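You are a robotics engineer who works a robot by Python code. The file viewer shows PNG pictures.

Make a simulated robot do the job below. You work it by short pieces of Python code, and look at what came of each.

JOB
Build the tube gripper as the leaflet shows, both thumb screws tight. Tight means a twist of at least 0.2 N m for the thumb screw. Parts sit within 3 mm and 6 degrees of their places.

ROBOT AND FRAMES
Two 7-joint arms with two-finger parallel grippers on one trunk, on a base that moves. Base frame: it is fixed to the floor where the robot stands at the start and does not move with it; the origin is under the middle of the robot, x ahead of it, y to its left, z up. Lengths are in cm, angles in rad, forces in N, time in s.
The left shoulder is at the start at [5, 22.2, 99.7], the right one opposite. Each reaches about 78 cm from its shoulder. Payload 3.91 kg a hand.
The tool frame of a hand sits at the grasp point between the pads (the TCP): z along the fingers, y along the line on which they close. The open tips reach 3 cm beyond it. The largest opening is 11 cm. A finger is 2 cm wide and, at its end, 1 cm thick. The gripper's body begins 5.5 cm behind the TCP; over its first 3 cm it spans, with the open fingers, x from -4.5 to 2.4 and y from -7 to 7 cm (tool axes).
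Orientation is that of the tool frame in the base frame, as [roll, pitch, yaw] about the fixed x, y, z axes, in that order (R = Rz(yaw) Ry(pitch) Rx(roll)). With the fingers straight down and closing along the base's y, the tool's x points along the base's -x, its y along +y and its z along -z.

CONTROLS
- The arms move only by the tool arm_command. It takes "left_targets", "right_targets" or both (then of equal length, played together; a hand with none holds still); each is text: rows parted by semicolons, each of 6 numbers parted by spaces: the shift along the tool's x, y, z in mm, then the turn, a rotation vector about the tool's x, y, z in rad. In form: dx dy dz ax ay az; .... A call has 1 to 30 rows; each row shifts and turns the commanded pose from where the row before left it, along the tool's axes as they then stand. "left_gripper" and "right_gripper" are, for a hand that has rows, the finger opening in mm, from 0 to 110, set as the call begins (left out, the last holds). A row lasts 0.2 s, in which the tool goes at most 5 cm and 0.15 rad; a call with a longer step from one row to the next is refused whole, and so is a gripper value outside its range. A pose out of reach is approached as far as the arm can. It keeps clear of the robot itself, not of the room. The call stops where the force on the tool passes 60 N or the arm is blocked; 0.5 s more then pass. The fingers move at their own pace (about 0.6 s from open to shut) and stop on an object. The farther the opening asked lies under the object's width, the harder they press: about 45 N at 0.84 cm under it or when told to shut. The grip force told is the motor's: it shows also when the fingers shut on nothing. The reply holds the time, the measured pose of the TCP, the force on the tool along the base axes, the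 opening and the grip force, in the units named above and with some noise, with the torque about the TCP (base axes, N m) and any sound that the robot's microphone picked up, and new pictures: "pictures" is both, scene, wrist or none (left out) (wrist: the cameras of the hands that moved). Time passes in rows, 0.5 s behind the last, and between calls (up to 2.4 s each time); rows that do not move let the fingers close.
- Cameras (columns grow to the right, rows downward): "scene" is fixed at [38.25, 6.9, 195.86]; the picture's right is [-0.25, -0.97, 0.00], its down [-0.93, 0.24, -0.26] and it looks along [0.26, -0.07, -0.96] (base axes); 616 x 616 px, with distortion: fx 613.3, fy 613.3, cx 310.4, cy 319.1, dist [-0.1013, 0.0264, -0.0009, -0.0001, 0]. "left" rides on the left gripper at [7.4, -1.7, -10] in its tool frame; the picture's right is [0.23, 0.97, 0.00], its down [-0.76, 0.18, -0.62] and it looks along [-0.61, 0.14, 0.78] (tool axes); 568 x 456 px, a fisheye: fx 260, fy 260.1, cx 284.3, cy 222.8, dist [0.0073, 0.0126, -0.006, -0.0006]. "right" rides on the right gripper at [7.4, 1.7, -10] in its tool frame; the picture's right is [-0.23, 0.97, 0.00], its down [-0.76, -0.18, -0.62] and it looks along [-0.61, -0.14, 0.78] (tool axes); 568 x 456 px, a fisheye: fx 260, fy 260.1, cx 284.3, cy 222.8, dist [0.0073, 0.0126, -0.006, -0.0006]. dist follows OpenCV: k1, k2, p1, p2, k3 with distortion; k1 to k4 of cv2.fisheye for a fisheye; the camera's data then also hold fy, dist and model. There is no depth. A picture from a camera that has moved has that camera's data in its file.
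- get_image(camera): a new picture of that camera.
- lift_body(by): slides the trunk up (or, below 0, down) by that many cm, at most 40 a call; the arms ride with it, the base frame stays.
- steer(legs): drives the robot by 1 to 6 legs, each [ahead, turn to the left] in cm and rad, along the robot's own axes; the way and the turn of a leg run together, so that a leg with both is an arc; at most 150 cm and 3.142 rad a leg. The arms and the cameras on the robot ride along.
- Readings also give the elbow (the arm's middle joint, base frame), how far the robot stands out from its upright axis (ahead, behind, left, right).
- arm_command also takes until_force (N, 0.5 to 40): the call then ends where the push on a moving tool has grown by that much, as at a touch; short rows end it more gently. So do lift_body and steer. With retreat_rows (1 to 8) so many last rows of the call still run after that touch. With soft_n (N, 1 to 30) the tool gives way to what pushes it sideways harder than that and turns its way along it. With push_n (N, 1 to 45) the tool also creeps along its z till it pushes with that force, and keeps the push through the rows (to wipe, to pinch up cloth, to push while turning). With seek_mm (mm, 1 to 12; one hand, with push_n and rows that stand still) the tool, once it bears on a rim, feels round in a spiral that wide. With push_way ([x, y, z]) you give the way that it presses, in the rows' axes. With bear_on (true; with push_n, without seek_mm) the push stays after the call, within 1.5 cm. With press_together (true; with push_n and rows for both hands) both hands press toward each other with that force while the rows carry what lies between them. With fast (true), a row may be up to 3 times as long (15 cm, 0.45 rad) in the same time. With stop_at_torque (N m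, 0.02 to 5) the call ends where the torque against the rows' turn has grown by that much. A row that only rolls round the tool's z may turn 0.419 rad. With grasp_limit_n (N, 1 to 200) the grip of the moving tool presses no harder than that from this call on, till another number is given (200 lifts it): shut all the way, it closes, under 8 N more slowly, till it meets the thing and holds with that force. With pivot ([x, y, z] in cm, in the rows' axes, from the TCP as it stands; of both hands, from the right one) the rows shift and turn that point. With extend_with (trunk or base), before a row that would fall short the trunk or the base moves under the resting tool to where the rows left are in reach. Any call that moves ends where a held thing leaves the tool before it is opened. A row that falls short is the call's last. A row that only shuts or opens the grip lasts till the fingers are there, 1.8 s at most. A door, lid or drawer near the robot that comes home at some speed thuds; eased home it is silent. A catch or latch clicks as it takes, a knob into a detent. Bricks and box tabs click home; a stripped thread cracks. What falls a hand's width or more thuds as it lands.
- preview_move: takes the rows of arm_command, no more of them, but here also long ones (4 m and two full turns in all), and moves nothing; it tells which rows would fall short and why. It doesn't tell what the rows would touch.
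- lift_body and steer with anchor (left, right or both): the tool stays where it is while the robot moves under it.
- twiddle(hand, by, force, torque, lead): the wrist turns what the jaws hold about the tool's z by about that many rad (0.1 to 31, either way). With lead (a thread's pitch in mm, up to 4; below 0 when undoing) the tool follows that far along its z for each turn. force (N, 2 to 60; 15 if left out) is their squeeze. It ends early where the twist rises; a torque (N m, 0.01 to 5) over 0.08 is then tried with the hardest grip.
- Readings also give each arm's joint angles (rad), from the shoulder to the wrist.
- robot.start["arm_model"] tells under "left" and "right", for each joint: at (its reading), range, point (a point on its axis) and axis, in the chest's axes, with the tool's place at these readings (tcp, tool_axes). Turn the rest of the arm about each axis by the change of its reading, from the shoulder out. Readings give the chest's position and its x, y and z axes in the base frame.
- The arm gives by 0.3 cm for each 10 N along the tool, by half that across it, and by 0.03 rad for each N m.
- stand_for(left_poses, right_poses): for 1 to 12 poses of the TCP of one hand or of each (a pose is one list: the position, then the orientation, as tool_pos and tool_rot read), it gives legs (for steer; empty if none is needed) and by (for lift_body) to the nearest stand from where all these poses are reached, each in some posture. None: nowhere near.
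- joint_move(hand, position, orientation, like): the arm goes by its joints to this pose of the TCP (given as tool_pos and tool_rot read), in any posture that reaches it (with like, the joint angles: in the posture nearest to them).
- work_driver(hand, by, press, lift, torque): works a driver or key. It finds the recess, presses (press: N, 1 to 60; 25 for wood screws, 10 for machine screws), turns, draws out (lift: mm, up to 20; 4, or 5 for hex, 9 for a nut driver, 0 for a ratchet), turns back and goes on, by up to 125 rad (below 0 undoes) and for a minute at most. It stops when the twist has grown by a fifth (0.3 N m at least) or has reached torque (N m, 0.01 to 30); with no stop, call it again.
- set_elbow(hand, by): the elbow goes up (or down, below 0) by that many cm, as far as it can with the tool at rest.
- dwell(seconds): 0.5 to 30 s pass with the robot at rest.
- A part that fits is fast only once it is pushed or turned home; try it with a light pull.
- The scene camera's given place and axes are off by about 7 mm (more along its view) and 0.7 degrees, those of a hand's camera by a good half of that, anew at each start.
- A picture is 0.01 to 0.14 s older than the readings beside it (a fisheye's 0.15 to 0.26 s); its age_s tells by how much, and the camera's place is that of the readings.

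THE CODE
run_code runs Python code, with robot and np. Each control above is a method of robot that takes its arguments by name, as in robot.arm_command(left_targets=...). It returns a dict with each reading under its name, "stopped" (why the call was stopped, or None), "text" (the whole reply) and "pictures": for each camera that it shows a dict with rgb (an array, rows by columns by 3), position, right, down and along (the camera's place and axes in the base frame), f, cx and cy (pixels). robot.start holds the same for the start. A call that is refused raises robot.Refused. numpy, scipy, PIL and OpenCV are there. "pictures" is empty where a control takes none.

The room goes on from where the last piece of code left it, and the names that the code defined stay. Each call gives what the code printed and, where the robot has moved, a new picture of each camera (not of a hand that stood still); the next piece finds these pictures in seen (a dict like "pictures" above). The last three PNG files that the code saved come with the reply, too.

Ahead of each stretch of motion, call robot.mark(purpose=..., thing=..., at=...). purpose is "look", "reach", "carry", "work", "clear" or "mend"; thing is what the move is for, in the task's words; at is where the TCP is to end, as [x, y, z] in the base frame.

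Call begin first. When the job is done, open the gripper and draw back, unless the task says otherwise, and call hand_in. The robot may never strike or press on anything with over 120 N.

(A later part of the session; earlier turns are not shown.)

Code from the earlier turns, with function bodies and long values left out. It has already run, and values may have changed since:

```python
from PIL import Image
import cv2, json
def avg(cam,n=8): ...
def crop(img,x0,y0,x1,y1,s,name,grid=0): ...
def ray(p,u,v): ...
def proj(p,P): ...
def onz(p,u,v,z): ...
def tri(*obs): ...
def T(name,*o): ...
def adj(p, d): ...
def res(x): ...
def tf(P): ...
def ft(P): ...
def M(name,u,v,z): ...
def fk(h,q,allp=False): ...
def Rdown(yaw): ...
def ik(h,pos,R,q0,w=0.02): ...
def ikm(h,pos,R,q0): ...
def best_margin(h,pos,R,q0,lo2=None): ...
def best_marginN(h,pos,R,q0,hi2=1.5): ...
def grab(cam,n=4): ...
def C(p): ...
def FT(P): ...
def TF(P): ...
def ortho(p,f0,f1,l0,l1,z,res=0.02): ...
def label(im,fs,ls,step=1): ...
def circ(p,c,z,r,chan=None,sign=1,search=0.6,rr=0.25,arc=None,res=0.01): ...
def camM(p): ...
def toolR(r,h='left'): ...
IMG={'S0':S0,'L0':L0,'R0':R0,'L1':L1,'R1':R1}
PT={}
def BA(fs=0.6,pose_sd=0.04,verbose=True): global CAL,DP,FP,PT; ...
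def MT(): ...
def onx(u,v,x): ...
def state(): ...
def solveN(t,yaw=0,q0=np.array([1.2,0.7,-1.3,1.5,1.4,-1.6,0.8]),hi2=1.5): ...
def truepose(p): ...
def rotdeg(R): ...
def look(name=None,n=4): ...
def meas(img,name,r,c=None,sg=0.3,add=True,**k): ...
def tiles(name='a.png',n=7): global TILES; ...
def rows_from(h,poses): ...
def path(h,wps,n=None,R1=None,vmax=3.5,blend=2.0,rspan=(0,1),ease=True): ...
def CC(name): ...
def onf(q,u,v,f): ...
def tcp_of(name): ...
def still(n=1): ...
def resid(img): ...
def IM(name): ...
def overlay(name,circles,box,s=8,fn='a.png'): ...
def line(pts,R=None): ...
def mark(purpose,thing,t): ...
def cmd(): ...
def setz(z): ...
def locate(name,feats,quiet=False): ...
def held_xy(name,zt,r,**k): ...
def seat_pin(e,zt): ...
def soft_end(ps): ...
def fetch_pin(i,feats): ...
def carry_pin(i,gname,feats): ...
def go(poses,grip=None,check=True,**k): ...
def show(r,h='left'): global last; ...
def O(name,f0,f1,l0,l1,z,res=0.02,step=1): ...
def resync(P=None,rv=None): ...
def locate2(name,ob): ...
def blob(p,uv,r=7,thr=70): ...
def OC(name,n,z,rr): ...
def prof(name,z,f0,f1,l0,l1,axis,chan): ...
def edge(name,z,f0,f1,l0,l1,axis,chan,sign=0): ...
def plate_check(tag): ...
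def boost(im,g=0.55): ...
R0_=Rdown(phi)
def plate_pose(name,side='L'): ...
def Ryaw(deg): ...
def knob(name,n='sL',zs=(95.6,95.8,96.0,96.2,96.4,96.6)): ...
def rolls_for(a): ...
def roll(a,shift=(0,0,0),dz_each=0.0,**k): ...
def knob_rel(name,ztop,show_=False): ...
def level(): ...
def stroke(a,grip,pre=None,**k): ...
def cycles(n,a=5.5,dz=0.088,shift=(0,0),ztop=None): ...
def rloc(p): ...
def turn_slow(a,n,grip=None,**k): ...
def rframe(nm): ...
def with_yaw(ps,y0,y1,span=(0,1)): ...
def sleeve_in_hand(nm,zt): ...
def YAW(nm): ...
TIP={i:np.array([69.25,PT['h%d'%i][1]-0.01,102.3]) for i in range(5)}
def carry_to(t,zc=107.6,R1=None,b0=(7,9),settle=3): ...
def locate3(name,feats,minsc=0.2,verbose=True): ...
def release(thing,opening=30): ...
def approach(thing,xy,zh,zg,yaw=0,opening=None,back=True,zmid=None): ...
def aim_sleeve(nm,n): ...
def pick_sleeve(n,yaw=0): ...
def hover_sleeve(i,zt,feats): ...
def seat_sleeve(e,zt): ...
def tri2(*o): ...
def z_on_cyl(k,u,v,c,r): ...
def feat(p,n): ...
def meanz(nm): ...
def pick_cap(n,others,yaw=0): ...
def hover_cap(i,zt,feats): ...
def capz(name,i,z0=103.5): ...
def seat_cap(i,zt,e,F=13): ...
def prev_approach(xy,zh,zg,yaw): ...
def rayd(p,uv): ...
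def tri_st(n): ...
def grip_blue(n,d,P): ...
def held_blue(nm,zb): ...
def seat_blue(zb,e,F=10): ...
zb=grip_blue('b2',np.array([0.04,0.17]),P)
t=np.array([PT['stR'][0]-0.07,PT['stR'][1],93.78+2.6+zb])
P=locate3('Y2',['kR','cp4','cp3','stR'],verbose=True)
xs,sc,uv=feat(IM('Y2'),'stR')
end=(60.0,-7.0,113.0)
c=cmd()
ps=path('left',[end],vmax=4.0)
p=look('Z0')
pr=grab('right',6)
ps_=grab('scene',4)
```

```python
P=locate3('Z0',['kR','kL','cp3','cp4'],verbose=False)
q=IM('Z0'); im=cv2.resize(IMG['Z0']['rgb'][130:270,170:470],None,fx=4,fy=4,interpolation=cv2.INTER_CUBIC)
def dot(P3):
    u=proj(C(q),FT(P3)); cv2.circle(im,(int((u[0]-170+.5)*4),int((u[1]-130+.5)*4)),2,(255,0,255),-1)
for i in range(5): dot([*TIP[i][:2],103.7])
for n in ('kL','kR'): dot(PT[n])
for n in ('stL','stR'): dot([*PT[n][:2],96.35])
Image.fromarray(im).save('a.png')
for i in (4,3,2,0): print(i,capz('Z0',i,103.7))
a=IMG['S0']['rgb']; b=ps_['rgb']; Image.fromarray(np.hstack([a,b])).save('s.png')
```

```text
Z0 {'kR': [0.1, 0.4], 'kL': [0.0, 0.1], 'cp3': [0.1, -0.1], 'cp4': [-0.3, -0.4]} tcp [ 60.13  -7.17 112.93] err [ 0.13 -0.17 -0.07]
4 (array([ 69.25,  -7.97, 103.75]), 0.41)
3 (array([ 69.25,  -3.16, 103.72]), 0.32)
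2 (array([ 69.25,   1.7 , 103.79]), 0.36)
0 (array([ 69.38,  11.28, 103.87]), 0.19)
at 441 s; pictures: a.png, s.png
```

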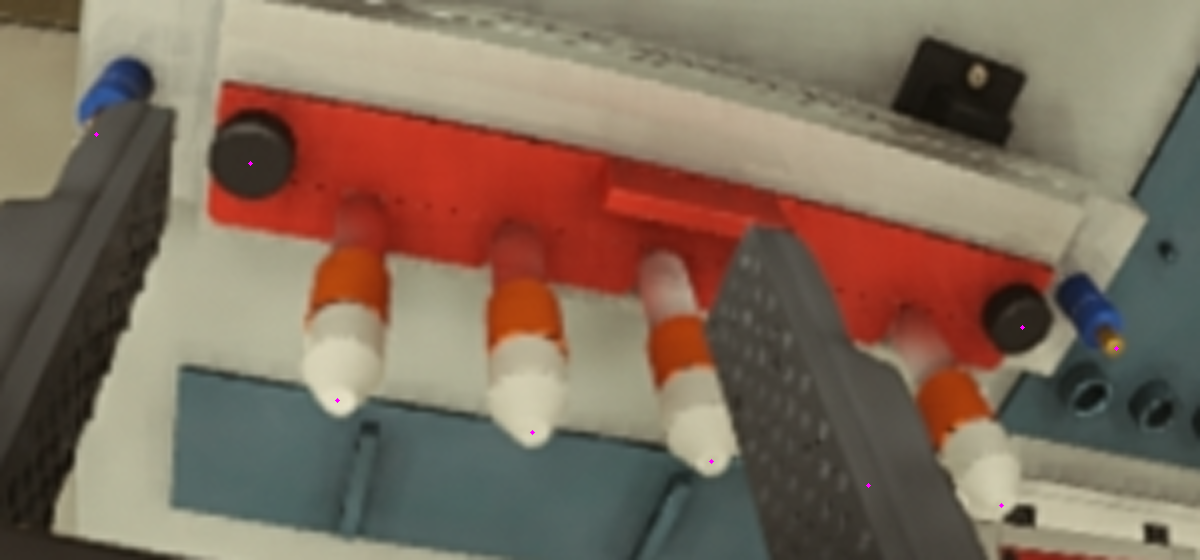

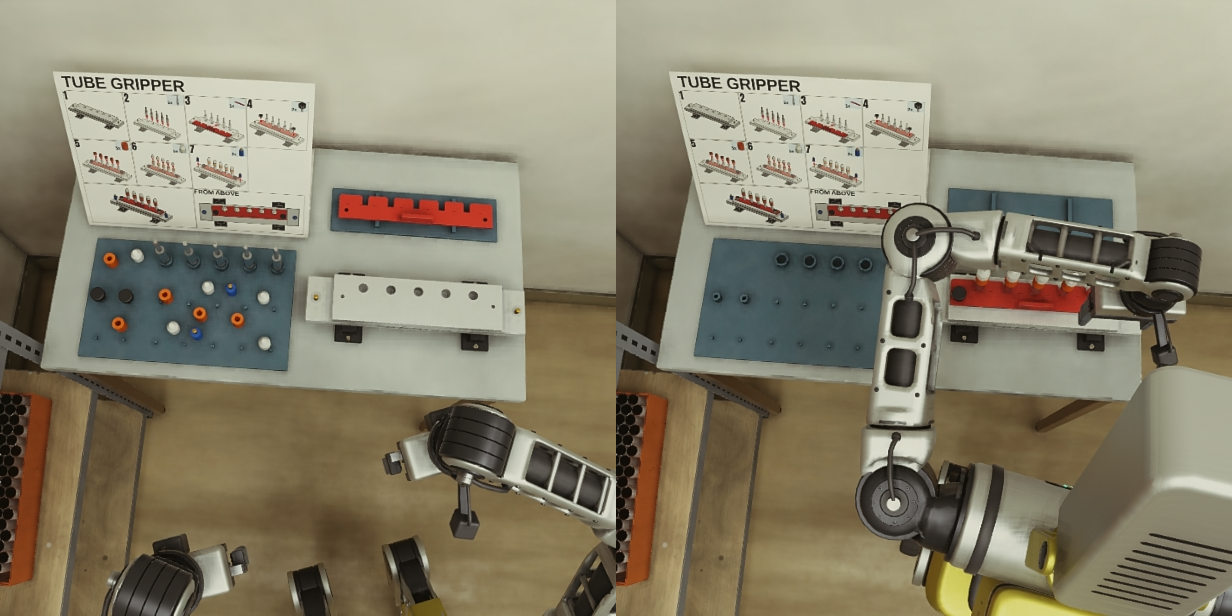

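Request:
hand_in()

```text
Handed in.
```

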